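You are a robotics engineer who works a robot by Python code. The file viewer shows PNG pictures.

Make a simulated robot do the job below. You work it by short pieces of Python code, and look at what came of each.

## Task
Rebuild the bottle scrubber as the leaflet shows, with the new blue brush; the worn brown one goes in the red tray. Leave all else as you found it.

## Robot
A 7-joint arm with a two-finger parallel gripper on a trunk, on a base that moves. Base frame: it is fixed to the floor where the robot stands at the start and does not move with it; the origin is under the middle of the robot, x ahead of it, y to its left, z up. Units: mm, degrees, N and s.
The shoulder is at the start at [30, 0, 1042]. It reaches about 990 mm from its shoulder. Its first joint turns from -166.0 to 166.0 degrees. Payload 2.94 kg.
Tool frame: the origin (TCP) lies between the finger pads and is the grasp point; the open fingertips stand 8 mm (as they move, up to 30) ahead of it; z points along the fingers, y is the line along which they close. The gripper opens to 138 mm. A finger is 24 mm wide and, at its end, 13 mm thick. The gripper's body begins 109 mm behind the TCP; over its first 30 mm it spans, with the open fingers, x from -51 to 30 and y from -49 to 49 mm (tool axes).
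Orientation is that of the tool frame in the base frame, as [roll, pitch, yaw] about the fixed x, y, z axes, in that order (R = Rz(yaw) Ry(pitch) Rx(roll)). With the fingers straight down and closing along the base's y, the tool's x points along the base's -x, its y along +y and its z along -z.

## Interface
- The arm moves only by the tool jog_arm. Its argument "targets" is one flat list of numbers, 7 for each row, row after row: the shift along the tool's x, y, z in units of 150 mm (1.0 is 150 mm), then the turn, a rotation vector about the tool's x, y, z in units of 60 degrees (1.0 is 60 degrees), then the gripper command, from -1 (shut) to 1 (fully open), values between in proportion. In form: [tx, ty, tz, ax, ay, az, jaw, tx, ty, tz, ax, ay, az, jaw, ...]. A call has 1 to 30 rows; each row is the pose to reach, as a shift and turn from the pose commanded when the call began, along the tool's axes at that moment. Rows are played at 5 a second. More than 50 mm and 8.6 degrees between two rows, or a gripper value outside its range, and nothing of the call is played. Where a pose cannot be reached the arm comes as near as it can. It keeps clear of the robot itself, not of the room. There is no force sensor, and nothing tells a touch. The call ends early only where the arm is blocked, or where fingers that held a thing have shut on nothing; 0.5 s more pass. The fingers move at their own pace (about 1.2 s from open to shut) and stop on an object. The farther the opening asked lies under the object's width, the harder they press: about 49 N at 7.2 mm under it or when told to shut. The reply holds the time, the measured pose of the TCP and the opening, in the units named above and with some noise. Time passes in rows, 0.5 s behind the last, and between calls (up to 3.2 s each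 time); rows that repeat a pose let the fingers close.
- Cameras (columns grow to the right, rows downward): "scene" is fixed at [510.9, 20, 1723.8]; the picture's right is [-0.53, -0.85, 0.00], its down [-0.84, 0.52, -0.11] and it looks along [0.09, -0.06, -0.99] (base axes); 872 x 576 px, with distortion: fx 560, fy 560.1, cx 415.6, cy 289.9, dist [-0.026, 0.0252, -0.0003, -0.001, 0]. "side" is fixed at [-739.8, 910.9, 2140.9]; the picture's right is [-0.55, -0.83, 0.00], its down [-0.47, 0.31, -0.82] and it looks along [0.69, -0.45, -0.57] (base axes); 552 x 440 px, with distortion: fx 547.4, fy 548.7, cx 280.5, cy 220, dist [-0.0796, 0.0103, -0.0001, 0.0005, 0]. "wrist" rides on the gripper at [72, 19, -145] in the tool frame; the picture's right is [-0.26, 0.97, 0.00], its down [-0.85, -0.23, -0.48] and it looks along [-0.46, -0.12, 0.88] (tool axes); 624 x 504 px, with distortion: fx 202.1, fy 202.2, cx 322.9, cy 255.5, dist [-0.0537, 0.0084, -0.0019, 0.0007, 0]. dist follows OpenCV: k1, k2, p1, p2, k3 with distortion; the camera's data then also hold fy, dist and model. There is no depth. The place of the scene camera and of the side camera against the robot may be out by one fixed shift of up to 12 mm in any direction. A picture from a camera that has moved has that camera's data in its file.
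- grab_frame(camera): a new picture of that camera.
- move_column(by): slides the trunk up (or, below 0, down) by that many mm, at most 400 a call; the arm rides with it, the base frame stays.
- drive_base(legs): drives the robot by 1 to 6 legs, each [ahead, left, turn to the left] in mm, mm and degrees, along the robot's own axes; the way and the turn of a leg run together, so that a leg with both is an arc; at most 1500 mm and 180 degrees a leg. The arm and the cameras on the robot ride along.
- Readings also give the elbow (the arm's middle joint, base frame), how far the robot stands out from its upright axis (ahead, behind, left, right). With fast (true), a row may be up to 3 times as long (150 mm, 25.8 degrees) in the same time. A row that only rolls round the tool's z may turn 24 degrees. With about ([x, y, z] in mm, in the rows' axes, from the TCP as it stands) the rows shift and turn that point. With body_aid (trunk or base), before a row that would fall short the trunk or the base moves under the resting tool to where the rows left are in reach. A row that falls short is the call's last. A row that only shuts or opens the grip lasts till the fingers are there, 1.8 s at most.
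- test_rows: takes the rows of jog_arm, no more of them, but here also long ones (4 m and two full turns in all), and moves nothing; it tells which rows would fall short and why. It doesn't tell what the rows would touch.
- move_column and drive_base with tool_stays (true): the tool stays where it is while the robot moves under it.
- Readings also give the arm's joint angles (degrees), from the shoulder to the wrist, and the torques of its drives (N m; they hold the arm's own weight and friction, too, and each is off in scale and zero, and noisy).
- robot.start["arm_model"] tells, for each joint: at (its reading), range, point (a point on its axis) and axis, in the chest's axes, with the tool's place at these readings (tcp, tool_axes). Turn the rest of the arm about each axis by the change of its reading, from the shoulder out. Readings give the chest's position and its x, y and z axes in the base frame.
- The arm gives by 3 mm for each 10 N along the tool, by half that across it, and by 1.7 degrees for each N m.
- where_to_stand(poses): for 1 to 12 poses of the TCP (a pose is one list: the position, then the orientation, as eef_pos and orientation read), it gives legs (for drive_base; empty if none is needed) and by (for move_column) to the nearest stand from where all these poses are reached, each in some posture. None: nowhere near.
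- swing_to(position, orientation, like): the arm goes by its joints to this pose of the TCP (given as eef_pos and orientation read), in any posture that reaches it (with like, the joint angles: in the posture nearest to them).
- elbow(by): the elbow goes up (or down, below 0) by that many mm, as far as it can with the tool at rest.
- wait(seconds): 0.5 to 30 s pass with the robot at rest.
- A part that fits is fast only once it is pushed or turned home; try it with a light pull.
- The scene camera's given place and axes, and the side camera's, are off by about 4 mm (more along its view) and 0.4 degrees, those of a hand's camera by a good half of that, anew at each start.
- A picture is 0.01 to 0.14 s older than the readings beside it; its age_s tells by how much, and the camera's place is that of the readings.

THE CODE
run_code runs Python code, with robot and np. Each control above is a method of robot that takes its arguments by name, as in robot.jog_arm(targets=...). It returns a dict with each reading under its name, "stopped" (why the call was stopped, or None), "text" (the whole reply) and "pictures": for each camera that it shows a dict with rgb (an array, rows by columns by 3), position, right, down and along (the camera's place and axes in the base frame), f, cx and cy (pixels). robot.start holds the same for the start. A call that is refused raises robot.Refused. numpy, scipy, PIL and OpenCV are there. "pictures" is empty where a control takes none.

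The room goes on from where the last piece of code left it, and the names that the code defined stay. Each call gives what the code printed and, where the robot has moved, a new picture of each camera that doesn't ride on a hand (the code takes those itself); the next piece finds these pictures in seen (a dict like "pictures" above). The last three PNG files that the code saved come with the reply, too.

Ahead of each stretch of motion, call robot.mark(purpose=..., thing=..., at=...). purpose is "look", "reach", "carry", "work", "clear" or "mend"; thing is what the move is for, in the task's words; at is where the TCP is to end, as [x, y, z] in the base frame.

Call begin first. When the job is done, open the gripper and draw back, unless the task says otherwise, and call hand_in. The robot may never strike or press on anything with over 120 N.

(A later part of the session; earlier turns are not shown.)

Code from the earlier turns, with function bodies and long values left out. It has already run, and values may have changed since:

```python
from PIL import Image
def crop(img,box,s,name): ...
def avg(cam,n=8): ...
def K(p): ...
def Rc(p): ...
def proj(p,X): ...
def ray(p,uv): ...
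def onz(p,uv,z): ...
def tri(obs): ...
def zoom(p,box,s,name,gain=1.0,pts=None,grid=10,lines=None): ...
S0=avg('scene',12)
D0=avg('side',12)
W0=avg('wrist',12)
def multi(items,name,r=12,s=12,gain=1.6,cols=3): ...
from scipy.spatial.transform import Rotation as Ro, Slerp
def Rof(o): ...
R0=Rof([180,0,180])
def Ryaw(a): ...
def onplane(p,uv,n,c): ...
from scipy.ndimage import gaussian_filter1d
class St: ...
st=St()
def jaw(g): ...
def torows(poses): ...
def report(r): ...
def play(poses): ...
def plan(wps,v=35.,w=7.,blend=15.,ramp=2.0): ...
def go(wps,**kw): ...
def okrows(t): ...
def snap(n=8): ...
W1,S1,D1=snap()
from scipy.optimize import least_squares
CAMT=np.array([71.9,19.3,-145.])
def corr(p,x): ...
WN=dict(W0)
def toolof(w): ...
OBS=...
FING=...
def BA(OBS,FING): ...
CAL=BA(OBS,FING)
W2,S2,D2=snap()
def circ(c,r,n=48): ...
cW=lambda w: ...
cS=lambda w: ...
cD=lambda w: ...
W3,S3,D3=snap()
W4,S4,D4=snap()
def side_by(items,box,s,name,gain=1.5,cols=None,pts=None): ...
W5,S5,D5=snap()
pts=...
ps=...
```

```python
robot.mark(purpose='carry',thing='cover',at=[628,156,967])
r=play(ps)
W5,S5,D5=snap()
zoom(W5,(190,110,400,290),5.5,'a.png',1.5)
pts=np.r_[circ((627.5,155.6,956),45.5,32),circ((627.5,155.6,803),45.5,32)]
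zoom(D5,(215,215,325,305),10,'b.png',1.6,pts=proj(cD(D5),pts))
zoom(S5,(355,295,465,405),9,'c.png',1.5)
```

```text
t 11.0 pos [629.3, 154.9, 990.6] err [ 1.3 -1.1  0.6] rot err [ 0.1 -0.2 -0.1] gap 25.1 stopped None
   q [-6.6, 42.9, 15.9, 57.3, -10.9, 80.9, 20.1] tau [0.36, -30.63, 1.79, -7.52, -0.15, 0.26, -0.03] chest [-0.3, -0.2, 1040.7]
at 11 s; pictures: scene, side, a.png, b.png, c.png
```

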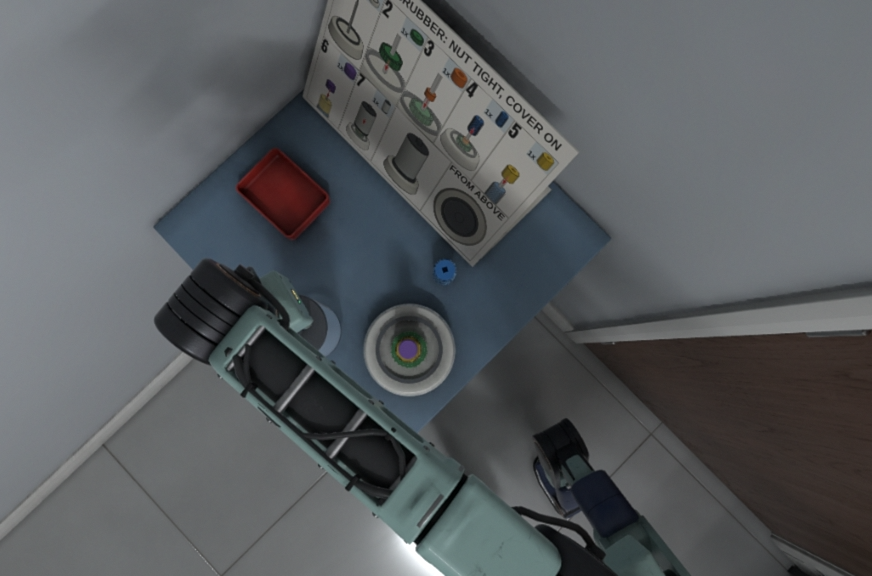

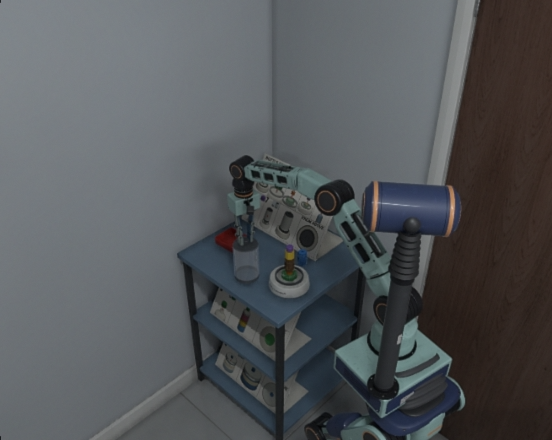

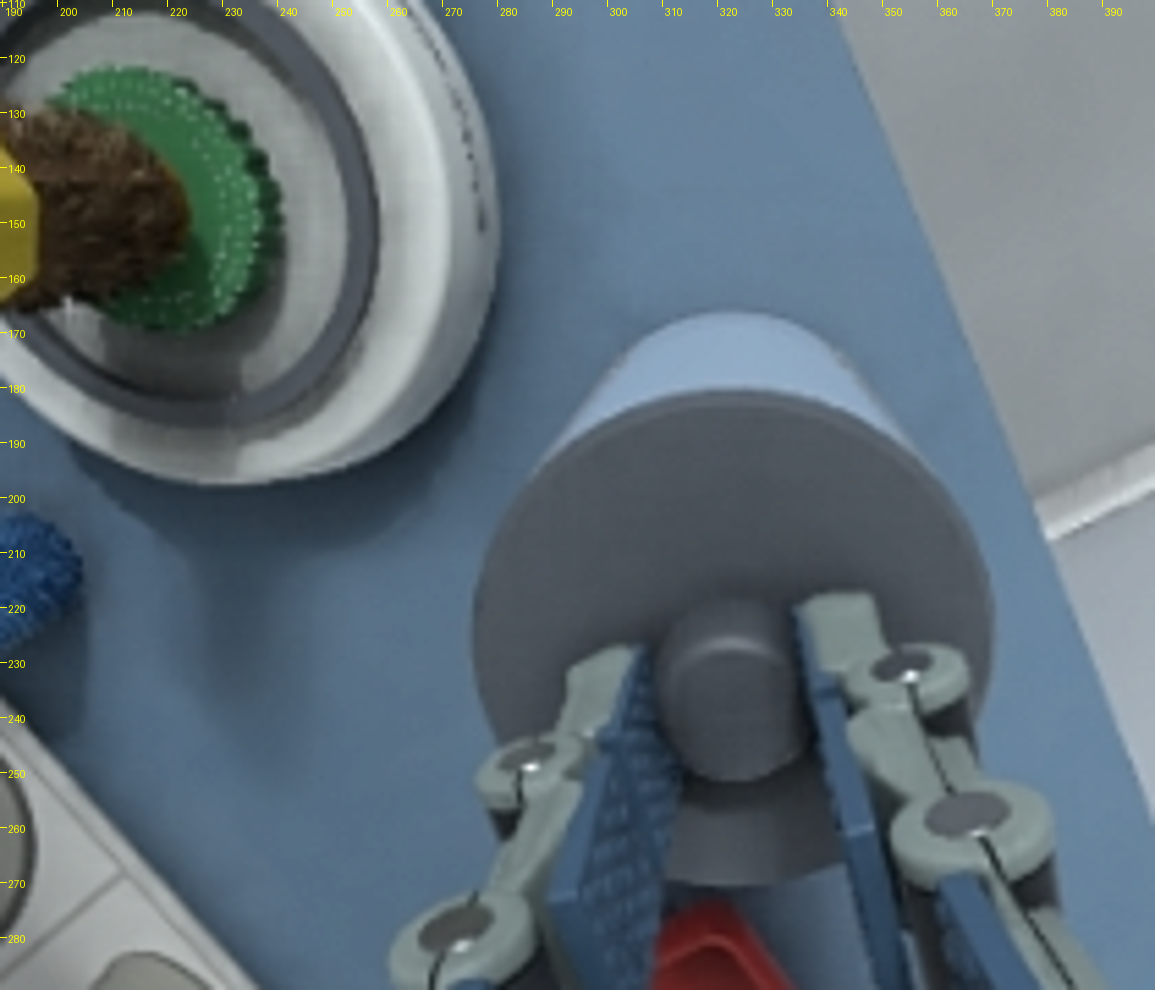

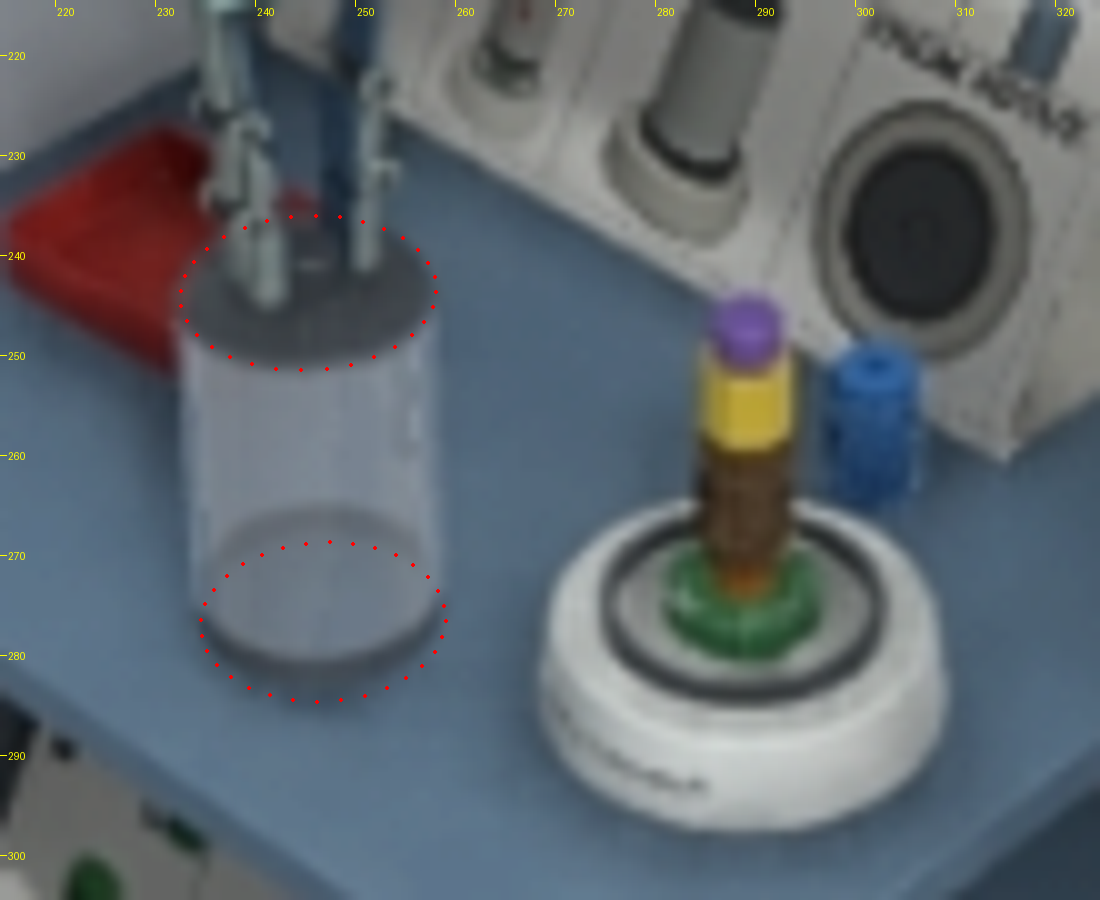

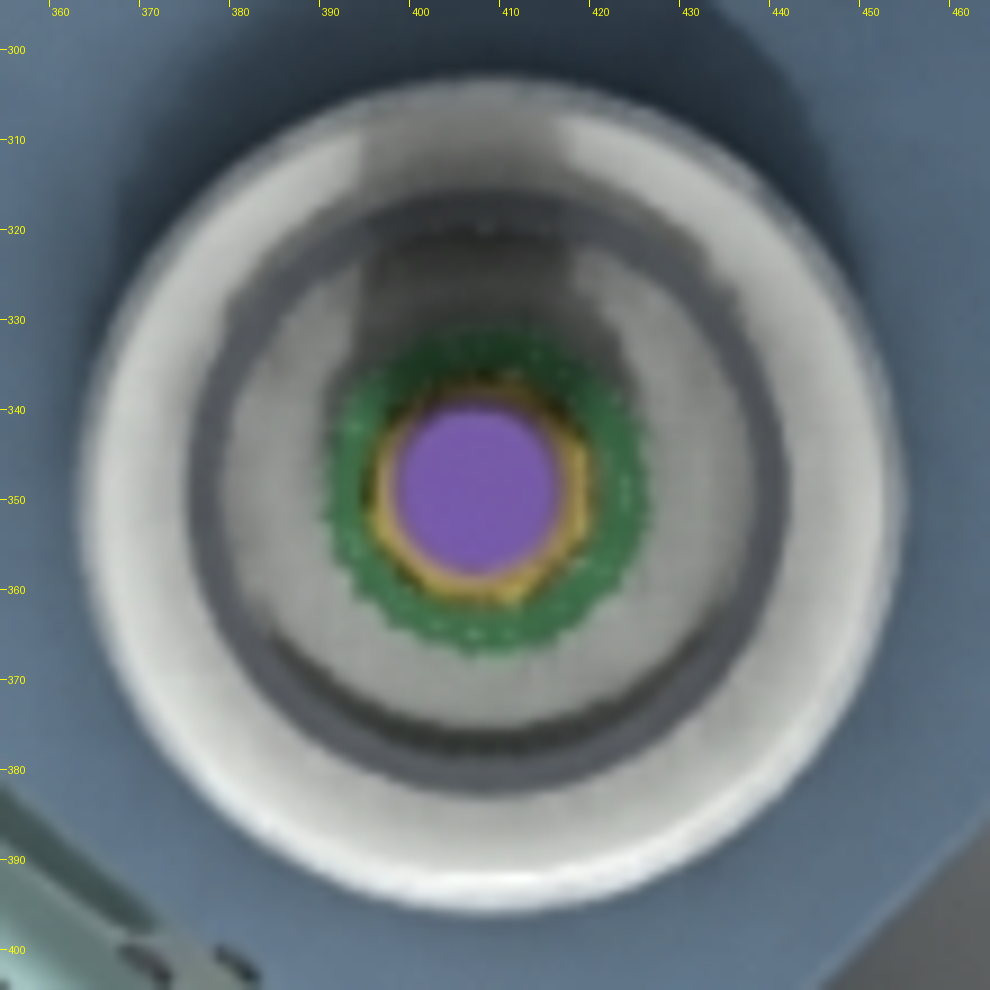

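```python
robot.mark(purpose='carry',thing='cover',at=[628,156,960])
r=go([((628,156,968),None,0),((628,156,960),None,0)],v=[14,5],ramp=1)
W6,S6,D6=snap()
side_by([W5,W6],(120,90,290,250),4.5,'a.png')
side_by([D5,D6],(225,225,315,305),8,'b.png')
side_by([W5,W6],(270,140,380,280),6,'c.png')
```

```text
t 12.2 pos [628.7, 156.2, 964.1] err [0.7 0.2 4.1] rot err [ 0.1 -0.3 -0.1] gap 25.1 stopped None
   q [-6.5, 43.4, 15.6, 60.8, -11.0, 76.8, 20.5] tau [-0.1, -23.36, 1.15, -4.53, -0.34, 0.46, 0.05] chest [-1.0, -0.3, 1040.8]
at 12 s; pictures: scene, side, a.png, b.png, c.png
```

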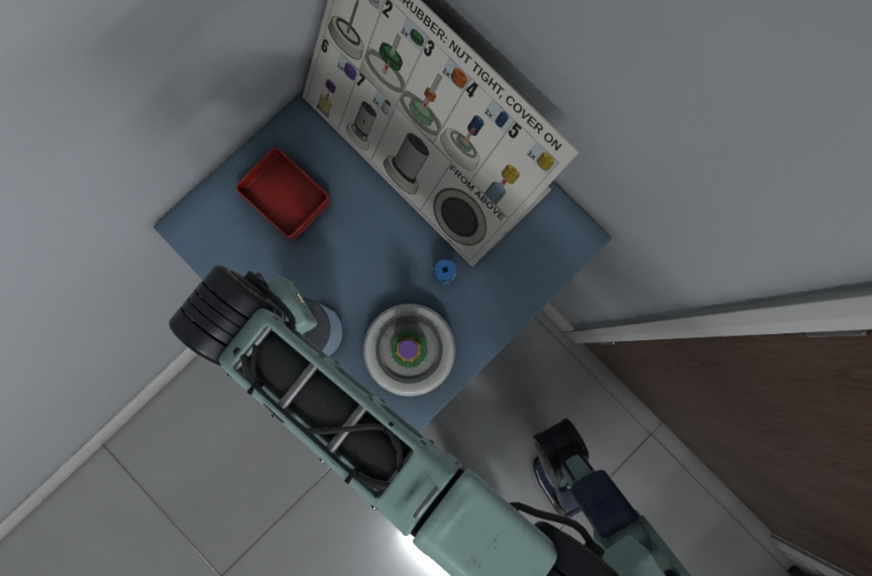

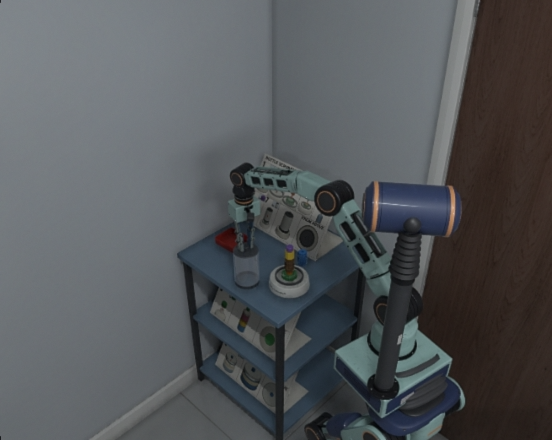

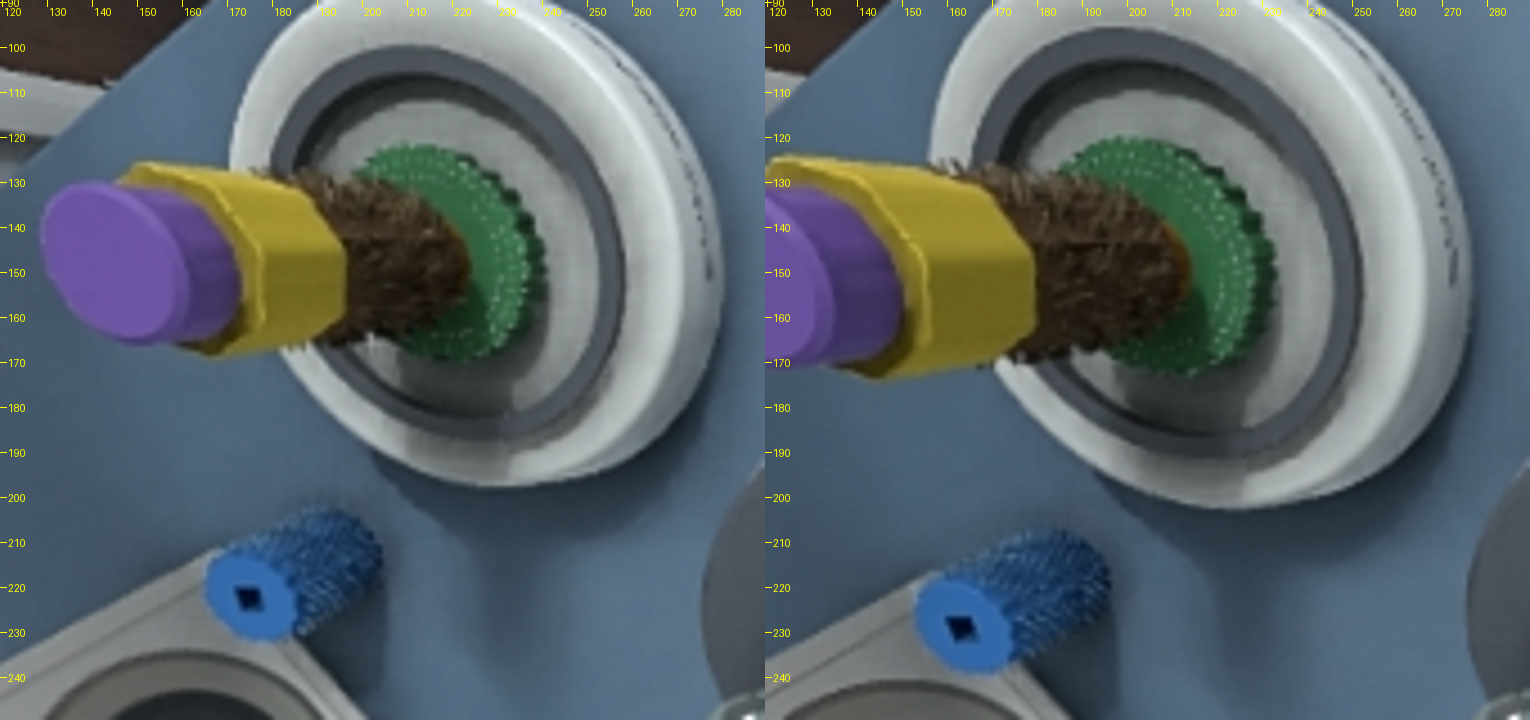

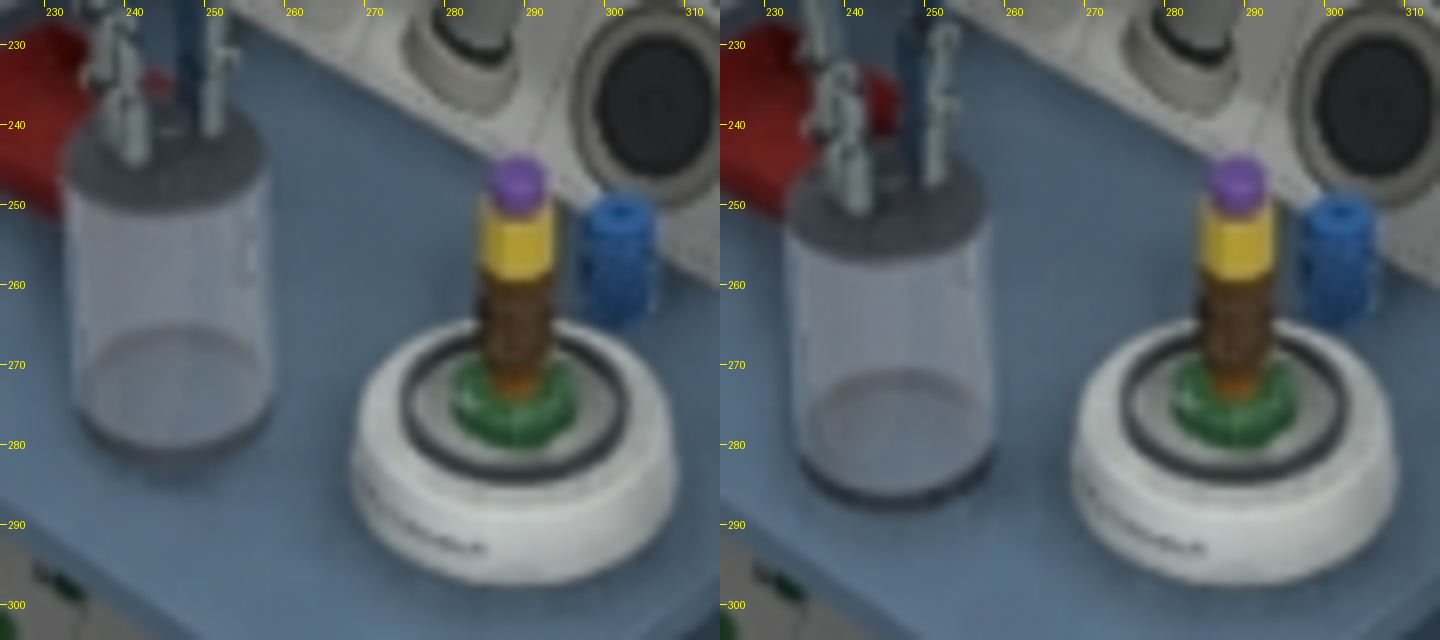

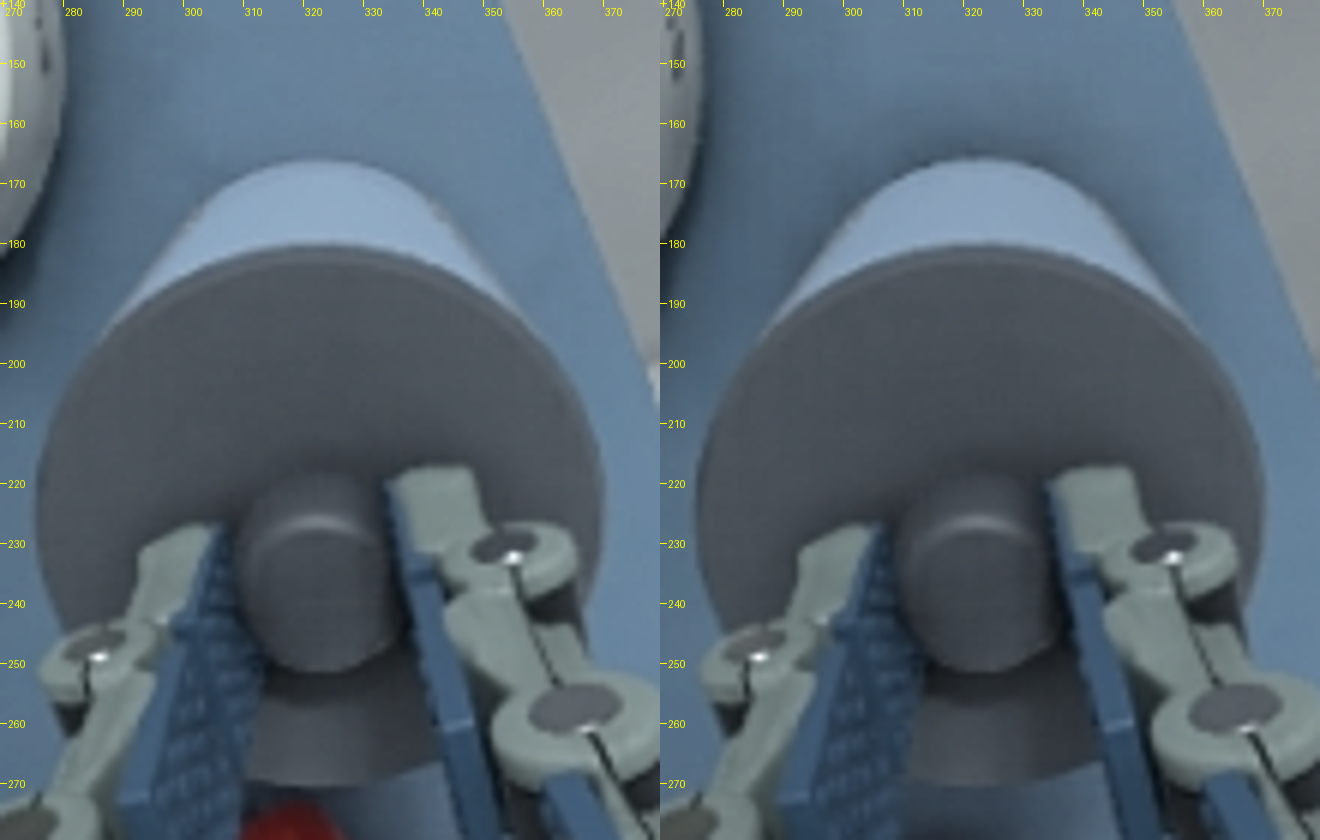

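```python
from scipy.ndimage import map_coordinates, gaussian_filter
def fuse(w):
    """wrist camera at the mean of the two pose readings"""
    if w.get('fused'): return w
    p1,R1=toolof(w); p2,R2=w['eef']
    p=(p1+2*p2)/3; R=Ro.from_matrix([R1,R2,R2]).mean().as_matrix()
    w['raw']=(p1,R1); w['tool']=(p,R); w['position']=p+R@CAMT
    w['right'],w['down'],w['along']=Rc(WN)@R.T; w['fused']=True; return w
W0['eef']=(np.array(robot.start['eef_pos']),R0); W0['cmd']=(np.array([389.1,-285.0,1003.7]),R0)
for w in (W0,W1,W2,W3,W4,W5,W6):
    fuse(w); print(w['raw'][0]-w['cmd'][0],w['eef'][0]-w['cmd'][0],Ro.from_matrix(w['raw'][1]@w['cmd'][1].T).as_rotvec(degrees=True),Ro.from_matrix(w['eef'][1]@w['cmd'][1].T).as_rotvec(degrees=True))
def darkc(p,uv,r=5):
    g=p['rgbf'].mean(2); uv=np.array(uv,float)
    for it in range(4):
        yy,xx=np.mgrid[:g.shape[0],:g.shape[1]]; d=np.hypot(xx-uv[0],yy-uv[1]); m=d<r
        hi=np.median(g[(d>r-1)&(d<r+.5)]); lo=g[m].min()
        wgt=np.clip(((hi-g)/(hi-lo)-.2)/.6,0,1)*m; uv=np.array([(wgt*xx).sum(),(wgt*yy).sum()])/wgt.sum()
    return uv
OBS['blue']=[('S',S0,darkc(S0,(444.6,269.3))),('W',W1,darkc(W1,(318.2,251.3),4.5)),('W',W3,darkc(W3,(271.7,257.7),4.5)),('W',W4,darkc(W4,(272.5,255.5),4.5)),('W',W5,darkc(W5,(175,222.3))),('W',W6,darkc(W6,(163.3,229))),('D',D6,(302,251))]
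print([o[2] for o in OBS['blue']])
def edgepts(p,X,Xo,half=2.5,chan=None,minc=4):
    """X: model points, Xo: neighbours along the curve"""
    a=proj(p,X);t=proj(p,Xo)-a;t/=np.linalg.norm(t,axis=1)[:,None];n=np.c_[t[:,1],-t[:,0]]
    s=np.arange(-half-1,half+1.01,.125); out=[]
    g=p['rgbf']@(np.array([.299,.587,.114]) if chan is None else np.array(chan))
    for ai,ni in zip(a,n):
        q=ai+s[:,None]*ni; v=map_coordinates(g,[q[:,1],q[:,0]],order=1,mode='nearest')
        d=np.abs(gaussian_filter1d(v,4,order=1))*8; d[:8]=0;d[-8:]=0;k=d.argmax()
        if d[k]>minc and 8<k<len(s)-9: out.append(q[k])
    return np.array(out)
def arc(c,r,a0=0,a1=360,n=40,da=0):
    a=np.radians(np.linspace(a0,a1,n)+da); return np.c_[c[0]+r*np.cos(a),c[1]+r*np.sin(a),np.full(n,c[2])]
def cedge(p,c,r,a0=0,a1=360,n=40,**k): return edgepts(p,arc(c,r,a0,a1,n),arc(c,r,a0,a1,n,1),**k)
def fitc(sets,c,r,fixz=False,fixr=False):
    def res(x):
        return np.concatenate([np.linalg.norm(onz(p,e,x[2])[:,:2]-x[:2],axis=1)-x[3] for p,e in sets]+[[(x[2]-c[2])*(100 if fixz else 0),(x[3]-r)*(100 if fixr else 0)]])
    s=least_squares(res,np.r_[c,r],loss='soft_l1',f_scale=.3); return s.x,np.median(np.abs(s.fun))
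e5=cedge(cW(W5),(521.3,38.2,959),12.8,half=4); es=cedge(cS(S5),(521.3,38.2,959),12.8,chan=(0,-1,1))
print(fitc([(cW(W5),e5),(cS(S5),es)],(521.3,38.2,959),12.8))
pts=np.concatenate([circ((521.3,38.2,z),rr,40) for z,rr in ((830,46),(830,52),(945,13),(959,12.8))])
zoom(W5,(120,90,290,250),7,'a.png',1.5,pts=np.r_[proj(cW(W5),pts)],lines=[e5])
zoom(W6,(80,90,280,250),6,'b.png',1.5,pts=np.r_[proj(cW(W6),pts)])
zoom(W6,(0,0,624,400),2,'c.png',1.3,grid=20)
```

```text
[ 0.67  0.11 -0.6 ] [-0.2  0.2  0.2] [ 0.11 -0.03 -0.29] [0. 0. 0.]
[-0.78 -0.68 -1.64] [-1.3 -1.1 -1.6] [-0.34 -0.03 -0.17] [-0.3 -0.1 -0. ]
[ 0.18 -0.96  1.02] [-0.7 -0.2  0.5] [-0.02 -0.33 -0.17] [-0.  -0.2 -0.1]
[-0.56 -1.1   0.26] [ 0.4  0.1 -0.6] [-0.02 -0.2  -0.2 ] [ 0.1 -0.2 -0.1]
[ 0.52 -0.91 -0.3 ] [ 0.5 -0.3 -0.8] [ 0.06 -0.17 -0.06] [ 0.1 -0.2 -0.1]
[ 1.58 -1.12  0.04] [ 1.3 -1.1  0.6] [ 0.05 -0.2  -0.11] [ 0.1 -0.2 -0.1]
[0.51 1.34 4.98] [0.7 0.2 4.1] [ 0.11 -0.33 -0.1 ] [ 0.1 -0.3 -0.1]
[array([444.53, 269.28]), array([318.19, 251.41]), array([271.67, 257.65]), array([272.72, 255.71]), array([174.91, 222.47]), array([163.15, 228.99]), (302, 251)]
(array([521.51,  37.89, 960.2 ,  12.62]), np.float64(0.4777387536364266))
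at 12 s; pictures: a.png, b.png, c.png
```

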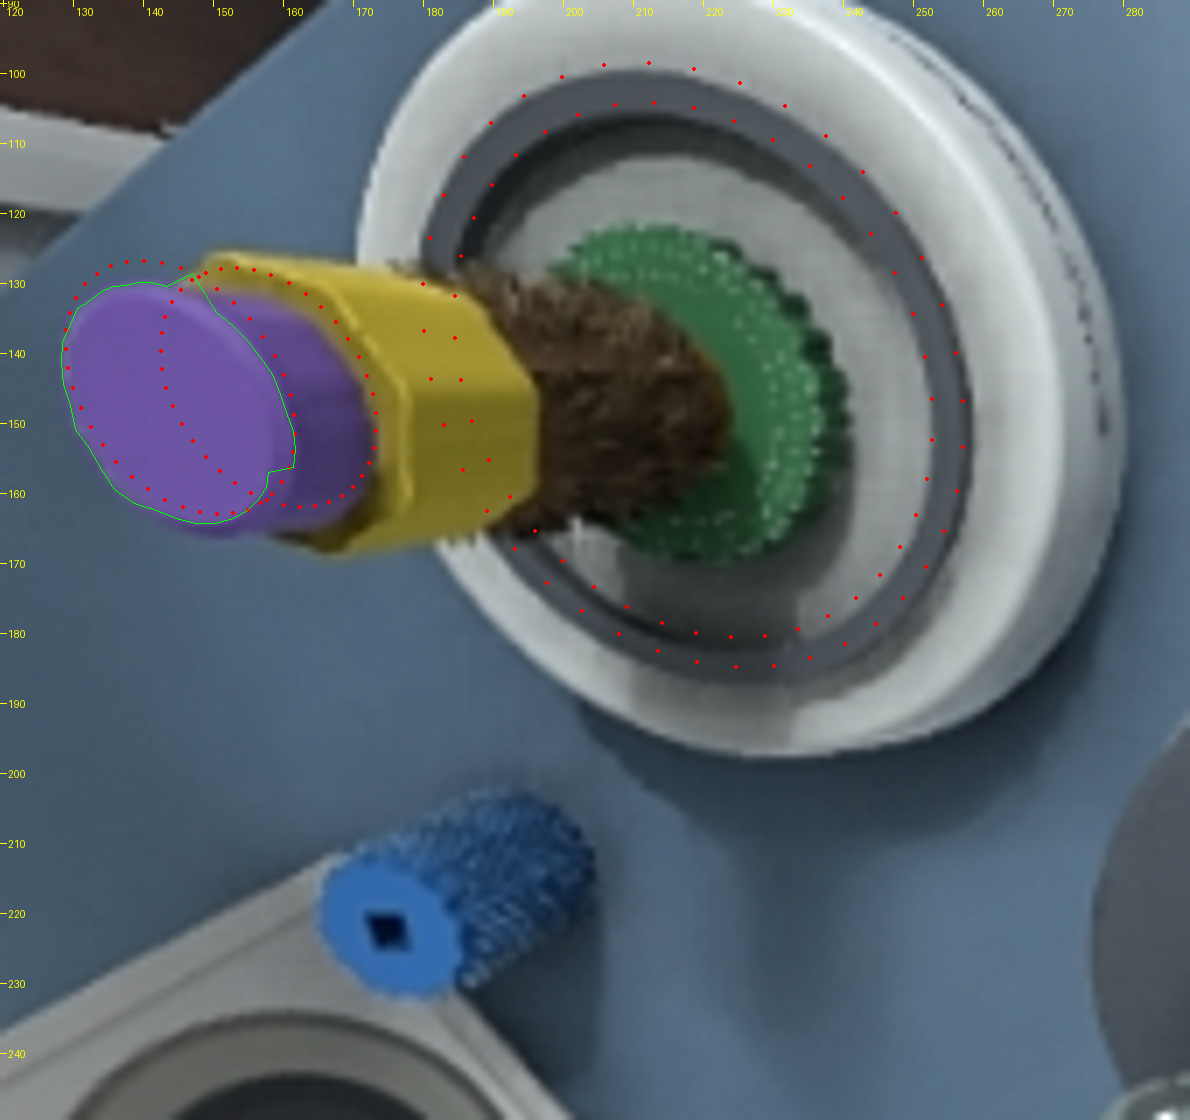

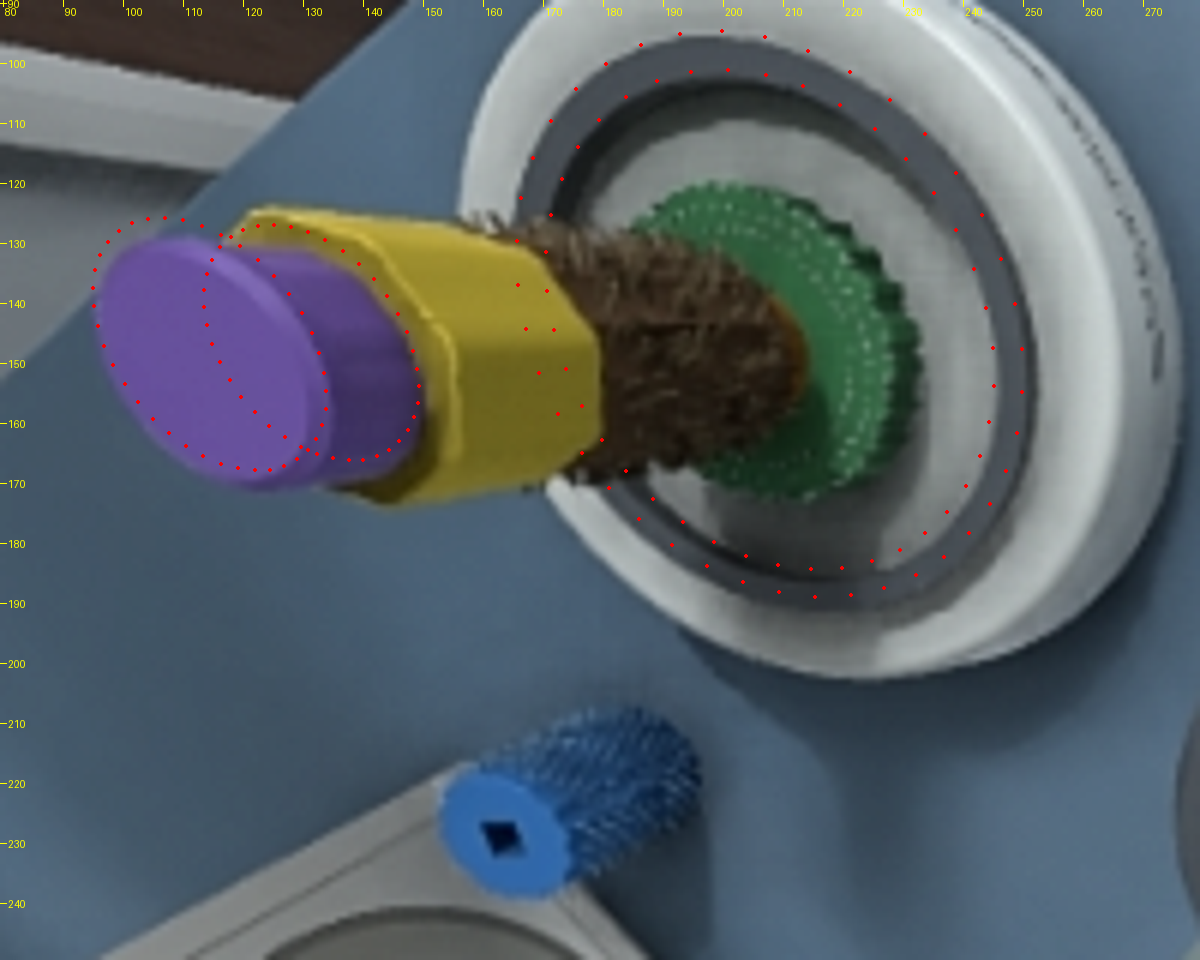

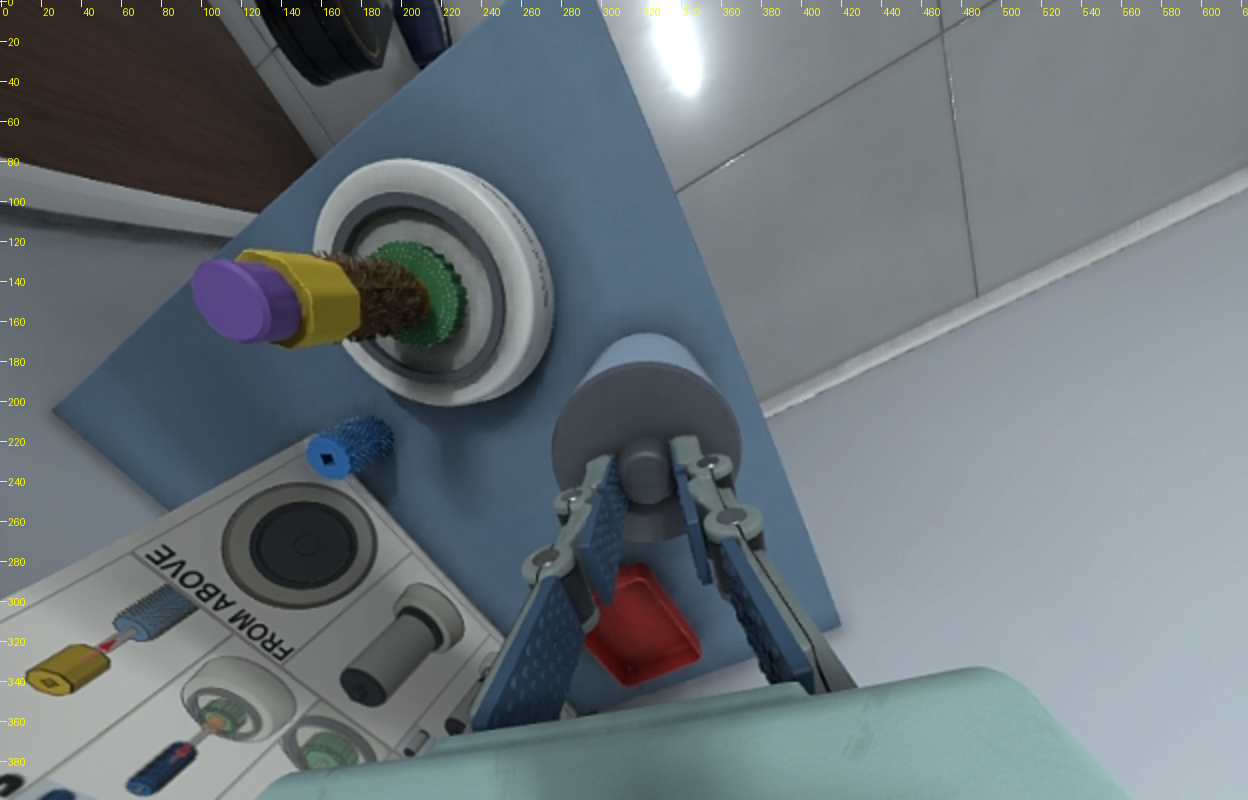

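```python
PT={'L':(928.86,303.31,779.24),'N':(381.23,179.38,779.25),'R':(500.75,-353.29,779.18),'f1':(251.13,864.86,0),'f2':(-70.46,-442.92,0)}
ex=np.array(PT['L'])-PT['N']; ex/=np.linalg.norm(ex); ey=np.array([-ex[1],ex[0],0])
def ridgepts(p,X,Xo,half=3):
    a=proj(p,X);t=proj(p,Xo)-a;t/=np.linalg.norm(t,axis=1)[:,None];n=np.c_[t[:,1],-t[:,0]]
    s=np.arange(-half,half+.01,.125); g=p['rgbf'].mean(2); out=[]
    for ai,ni in zip(a,n):
        q=ai+s[:,None]*ni; v=gaussian_filter1d(map_coordinates(g,[q[:,1],q[:,0]],order=1,mode='nearest'),4); k=v.argmin()
        if 2<k<len(s)-3 and min(v[0],v[-1])-v[k]>2: out.append(q[k])
    return np.array(out)
def cornerfit(p,X,d1,d2,ridge=False):
    X=np.array(X,float); ns=[]; dist=np.linalg.norm(X-p['position']); u=dist/p['f']
    for d in (d1,d2):
        t=np.r_[np.linspace(-20,-3,15),np.linspace(3,20,15)]*u if ridge else np.linspace(3,25,24)*u
        A=X+t[:,None]*d; e=(ridgepts if ridge else edgepts)(p,A,A+d,half=3)
        if len(e)<8: return None
        e=e[(e[:,0]>1)&(e[:,1]>1)&(e[:,1]<p['rgb'].shape[0]-2)]
        if len(e)<8: return None
        D=ray(p,e)
        for it in range(2):
            n=np.linalg.svd(D)[2][-1]; rr=np.abs(D@n); D=D[rr<=np.percentile(rr,85)]
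        ns.append(n)
    c=np.cross(*ns); c*=np.sign(c@(X-p['position'])); return proj(p,p['position']+c/np.linalg.norm(c)*500)[0]
DIRS={'L':(-ex,-ey),'N':(ex,-ey),'R':(ex,ey),'f1':(ex,ey),'f2':(ex,ey)}
items=[];cand=[]
for nm,w in (('W2',W2),('W3',W3),('W5',W5),('W6',W6)):
    for k in PT:
        uv0=proj(cW(w),PT[k])[0]
        if not(3<uv0[0]<620 and 3<uv0[1]<340): continue
        uv=cornerfit(cW(w),PT[k],*DIRS[k],ridge=k[0]=='f'); print(nm,k,uv0,uv)
        if uv is not None: items.append((w,uv)); cand.append((k,w,uv))
multi(items,'a.png',s=10,cols=5,gain=1.4)
```

```text
W2 L [454.44 314.13] [454.62 314.19]
W2 N [388.91  75.45] [388.47  74.64]
W2 R [145.28 228.85] [144.71 229.41]
W2 f1 [487.81  49.14] [486.62  49.33]
W2 f2 [185.56  54.26] [185.29  54.91]
W3 L [458.92 319.93] [459.19 319.67]
W3 N [392.94  70.22] [392.36  69.1 ]
W3 R [136.8  232.55] [136.59 233.13]
W3 f1 [490.98  47.07] [489.87  46.82]
W3 f2 [182.25  52.32] [181.95  52.77]
W5 L [416.37 304.19] [416.56 304.52]
W5 R [ 42.21 199.22] [ 43.51 201.29]
W5 f1 [467.57  19.85] [466.34  20.07]
W5 f2 [141.37  27.89] None
W6 L [420.06 312.25] [420.68 312.11]
W6 R [ 22.85 203.1 ] [ 24.48 205.16]
W6 f1 [471.36  15.86] [470.54  16.03]
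W6 f2 [135.22  23.98] None
at 12 s; pictures: a.png
```

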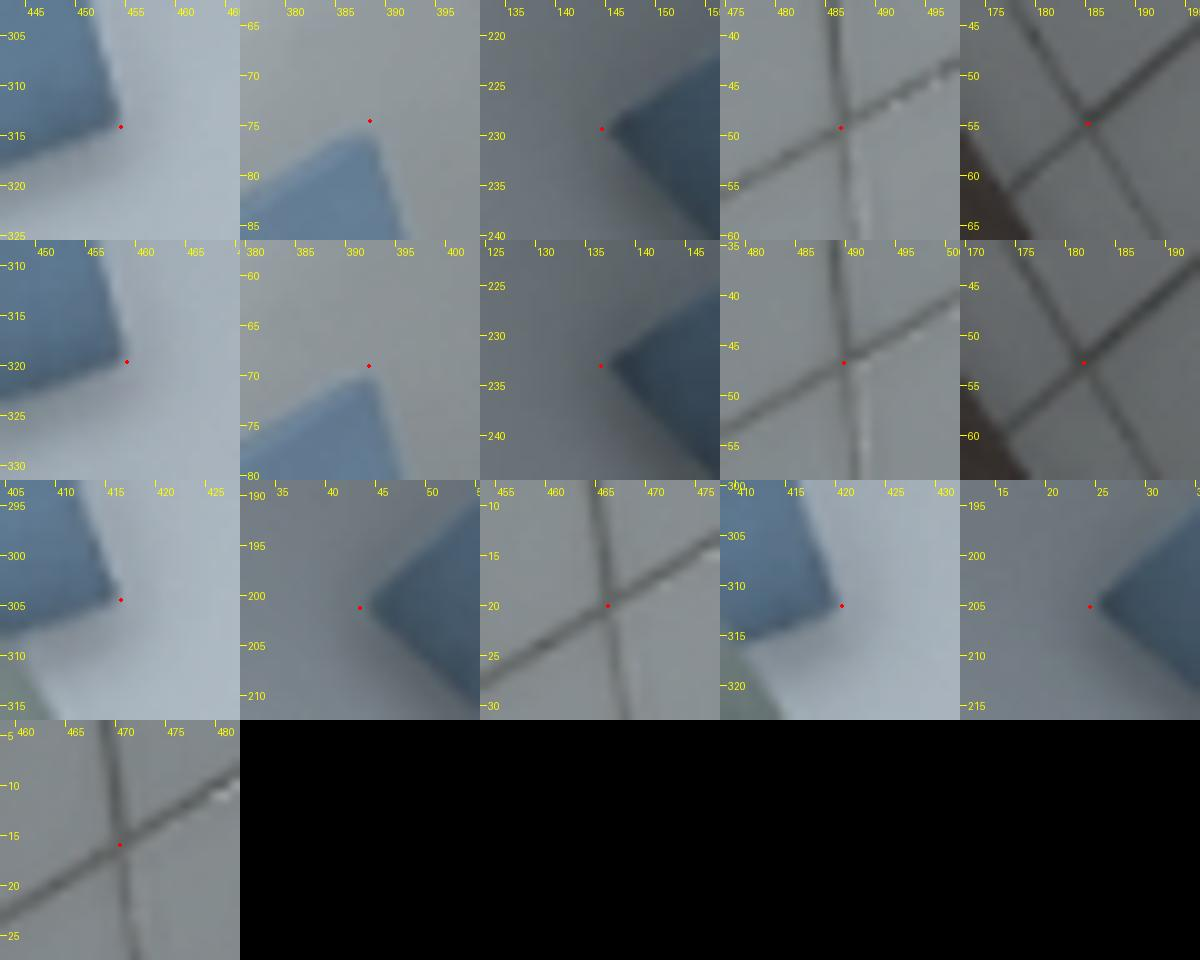

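```python
for k,w,uv in cand: OBS[k].append(('W',w,uv))
for k in PT:
    for i,(c,p,uv) in enumerate(OBS[k]):
        if p is W1 or (p is S0 and k!='f1') or (p is W0 and k in('L','f1','f2')):
            u=cornerfit(corr(p,CAL[c]),PT[k],*DIRS[k],ridge=k[0]=='f')
            if u is not None and np.linalg.norm(u-uv)<1.6: OBS[k][i]=(c,p,u)
OBS.pop('lc'); OBS.pop('knob')
A0=np.array([522,38.5])
def ce(c,p,z,r,a0=0,a1=360,n=30,ax=None,**k):
    ax=A0 if ax is None else ax
    return (c,p,cedge(corr(p,CAL[c]),(ax[0],ax[1],z),r,a0,a1,n,**k))
A5=np.array([523.4,38.5])
CIR={'lid':[975,45.3,[ce('S',S0,975,45.3),ce('W',W1,975,45.3,25,110),ce('W',W2,975,45.3,-15,55,15),ce('W',W2,975,45.3,-85,-70,5),ce('W',W3,975,45.3,5,40,10)]],
'ringo':[829,52,[ce('S',S5,829,52,80,330),ce('W',W5,829,52,170,215,12,ax=A5),ce('W',W5,829,52,290,340,12,ax=A5),ce('W',W6,829,52,170,215,12,ax=A5),ce('W',W6,829,52,295,340,12,ax=A5)]],
'ringi':[829,46,[ce('W',W5,829,46,10,150,ax=A5),ce('W',W6,829,46,10,150,ax=A5)]],
'nut':[959,12.6,[ce('S',S5,959,12.6,chan=(0,-1,1)),ce('W',W5,959,12.6,180,330,20,ax=A5,chan=(.5,-1,.5)),ce('W',W6,959,12.6,180,330,20,ax=A5,chan=(.5,-1,.5))]]}
FING+= [((293.7,230.3),1,-24.4,2),((347.3,216.8),1,24.4,2),((301,252),-1,-24.4,2),((306.8,226.5),1,-12.5,3),((333,219.8),1,12.5,3)]
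def BA2(OBS,CIR,FING,tz=None):
    names=list(OBS); X0=[tri([(corr(p,CAL[c]),uv) for c,p,uv in OBS[n]])[0] for n in names]
    ws=[]
    for c,p,_ in [o for n in names for o in OBS[n]]+[o for n in CIR for o in CIR[n][2]]:
        if c=='W' and not any(p is q for q in ws): ws.append(p)
    nz=max(f[3] for f in FING)+1
    x0=[np.r_[CAL['S'],CAL['D'],CAL['W']],np.ravel(X0),np.r_[781,11.5,8,[28]*(nz-1)],A0,np.ravel([CIR[n][:2] for n in CIR]),np.zeros(6*len(ws))]
    cut=np.cumsum([len(a) for a in x0])[:-1]
    def res(x,verbose=False):
        cc,X,e,ax,cz,wn=np.split(x,cut); c={'S':cc[:6],'D':cc[6:12],'W':cc[12:]}; X=X.reshape(-1,3);cz=cz.reshape(-1,2);wn=wn.reshape(-1,6)
        cams={id(p):corr(corr(p,c['W']),wn[i]) for i,p in enumerate(ws)}; fx={'S':corr(S0,c['S']),'D':corr(D0,c['D'])}
        cam=lambda k,p: cams[id(p)] if k=='W' else fx[k]
        r=[cc/np.repeat([8,.35,8,.35,2,.25],3),(wn/np.repeat([.4,.06],3)).ravel()]
        for n,Xi in zip(names,X):
            rr=[(proj(cam(k,p),Xi)[0]-uv)/.45 for k,p,uv in OBS[n]]; r+=rr
            if verbose: print(n,Xi,np.linalg.norm(rr,axis=1))
            if n in('L','N','R'): r.append([(Xi[2]-e[0])/.3])
            if n in('f1','f2'): r.append([Xi[2]/1.])
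        for n,(z,rad) in zip(CIR,cz):
            rr=[(np.linalg.norm(onz(cam(k,p),ed,z)[:,:2]-ax,axis=1)-rad) for k,p,ed in CIR[n][2] if len(ed)]; r+=[a/1.0 for a in rr]
            if verbose: print(n,round(z,1),round(rad,2),np.array([np.sqrt((a**2).mean()) for a in rr]))
        r.append([(cz[1,0]-cz[2,0])/.3])
        rr=[(proj(corr(WN,c['W']),[sx*e[1],y,e[2+i]])[0]-uv)/.6 for uv,sx,y,i in FING]; r+=rr
        r.append([(e[1]-11.5)/.5,(e[2]-7.5)/1.])
        if tz: r.append([(e[0]-tz)/.7])
        if verbose: print('fing',np.linalg.norm(rr,axis=1),'\nextra',e,'axis',ax,'\n',c); print(wn); return c
        return np.concatenate(r)
    s=least_squares(res,np.concatenate(x0),loss='soft_l1',f_scale=1.5,max_nfev=30)
    return res(s.x,True)
CAL=BA2(OBS,CIR,FING)
```

```text
L [931.39 302.91 778.08] [0.57 1.03 0.76 0.25 0.21 0.34 0.29 0.9 ]
N [380.8  179.93 778.17] [0.25 0.94 2.25 0.71 0.49 0.86]
R [ 500.42 -355.33  778.06] [0.33 0.72 0.76 0.75 0.88 0.47 0.89 0.68]
blue [598.58 -75.96 839.96] [0.48 0.11 0.61 0.06 0.08 0.21 0.88]
f1 [252.93 863.24  -0.11] [0.58 0.84 0.32 0.7  0.59 0.08 0.24]
f2 [ -72.08 -442.3    -0.11] [0.26 0.82 0.59 0.33 0.3 ]
lt [ 616.74 -271.98 1042.96] [0.76 0.38 0.67]
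lid 970.9 45.72 [0.19 0.24 0.87 0.03 1.94]
ringo 831.6 52.96 [0.49 0.06 0.24 0.13 0.24]
ringi 831.5 46.81 [0.18 0.4 ]
nut 959.8 12.68 [0.21 0.07 0.07]
fing [1.12 1.   1.05 2.29 0.59 1.73 0.65 0.2  0.88 0.41 0.7  0.72] 
extra [778.1   11.31   6.7   26.35  27.16  28.88] axis [522.24  37.67] 
 {'S': array([-10.78,   2.01,   8.71,  -0.06,  -0.03,   0.17]), 'D': array([-2.68,  5.86,  2.17,  0.09, -0.13, -0.03]), 'W': array([-0.23,  1.83,  2.96,  0.06, -0.06,  0.22])}
[[-0.1  -0.22 -0.04  0.    0.02  0.03]
 [ 0.38  0.07 -0.01  0.01 -0.01  0.03]
 [-0.01  0.27  0.14 -0.01 -0.04  0.01]
 [-0.1   0.08  0.18  0.02 -0.02 -0.01]
 [ 0.17 -0.1  -0.2  -0.02  0.02 -0.03]
 [-0.34 -0.07 -0.12 -0.01  0.04 -0.01]
 [-0.01  0.   -0.    0.    0.    0.  ]]
at 12 s; pictures: none, as the robot has not moved
```

```python
robot.mark(purpose='clear',thing='cover',at=[628,156,1003])
sv=(st.p.copy(),st.g); st.g=46
ps=[(st.p.copy(),st.R,46)]+plan([((628,156,1003),Ryaw(-30),46)],v=15,w=8.2,ramp=1); st.g=sv[1]
r=play(ps)
robot.mark(purpose='reach',thing='nut',at=[522,38,977])
r=go([((522.3,38,1012),Ryaw(-140),46),((522.3,38,997),Ryaw(-155),44)],w=8.2,ramp=1)
W7,S7,D7=snap(); fuse(W7)
pts=np.concatenate([circ((522.25,37.7,z),rr,32) for z,rr in ((831.5,46.8),(831.5,53),(959.8,12.7))])
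zoom(W7,(260,130,390,280),7.5,'a.png',1.4,pts=proj(cW(W7),pts))
zoom(W7,(0,0,624,400),2,'b.png',1.3,grid=20)
```

```text
t 14.3 pos [629.2, 155.5, 1003.3] err [ 1.2 -0.5  0.3] rot err [-0.   0.   0.2] gap 46.0 stopped None
   q [-9.9, 42.4, 9.6, 55.3, -6.4, 82.8, 47.7] tau [-0.13, -29.46, 1.26, -7.34, -0.33, 0.31, 0.02] chest [-0.4, -0.1, 1040.6]
t 18.2 pos [520.8, 38.9, 997.1] err [-1.5  0.9  0.1] rot err [-0.22  0.01 -0.1 ] gap 46.0 stopped None
   q [-17.2, 20.7, -16.2, 91.8, 5.9, 68.3, 155.0] tau [-0.29, -21.05, -0.92, -7.14, -0.29, 0.3, 0.01] chest [-0.4, -0.1, 1040.7]
at 18 s; pictures: scene, side, a.png, b.png
```

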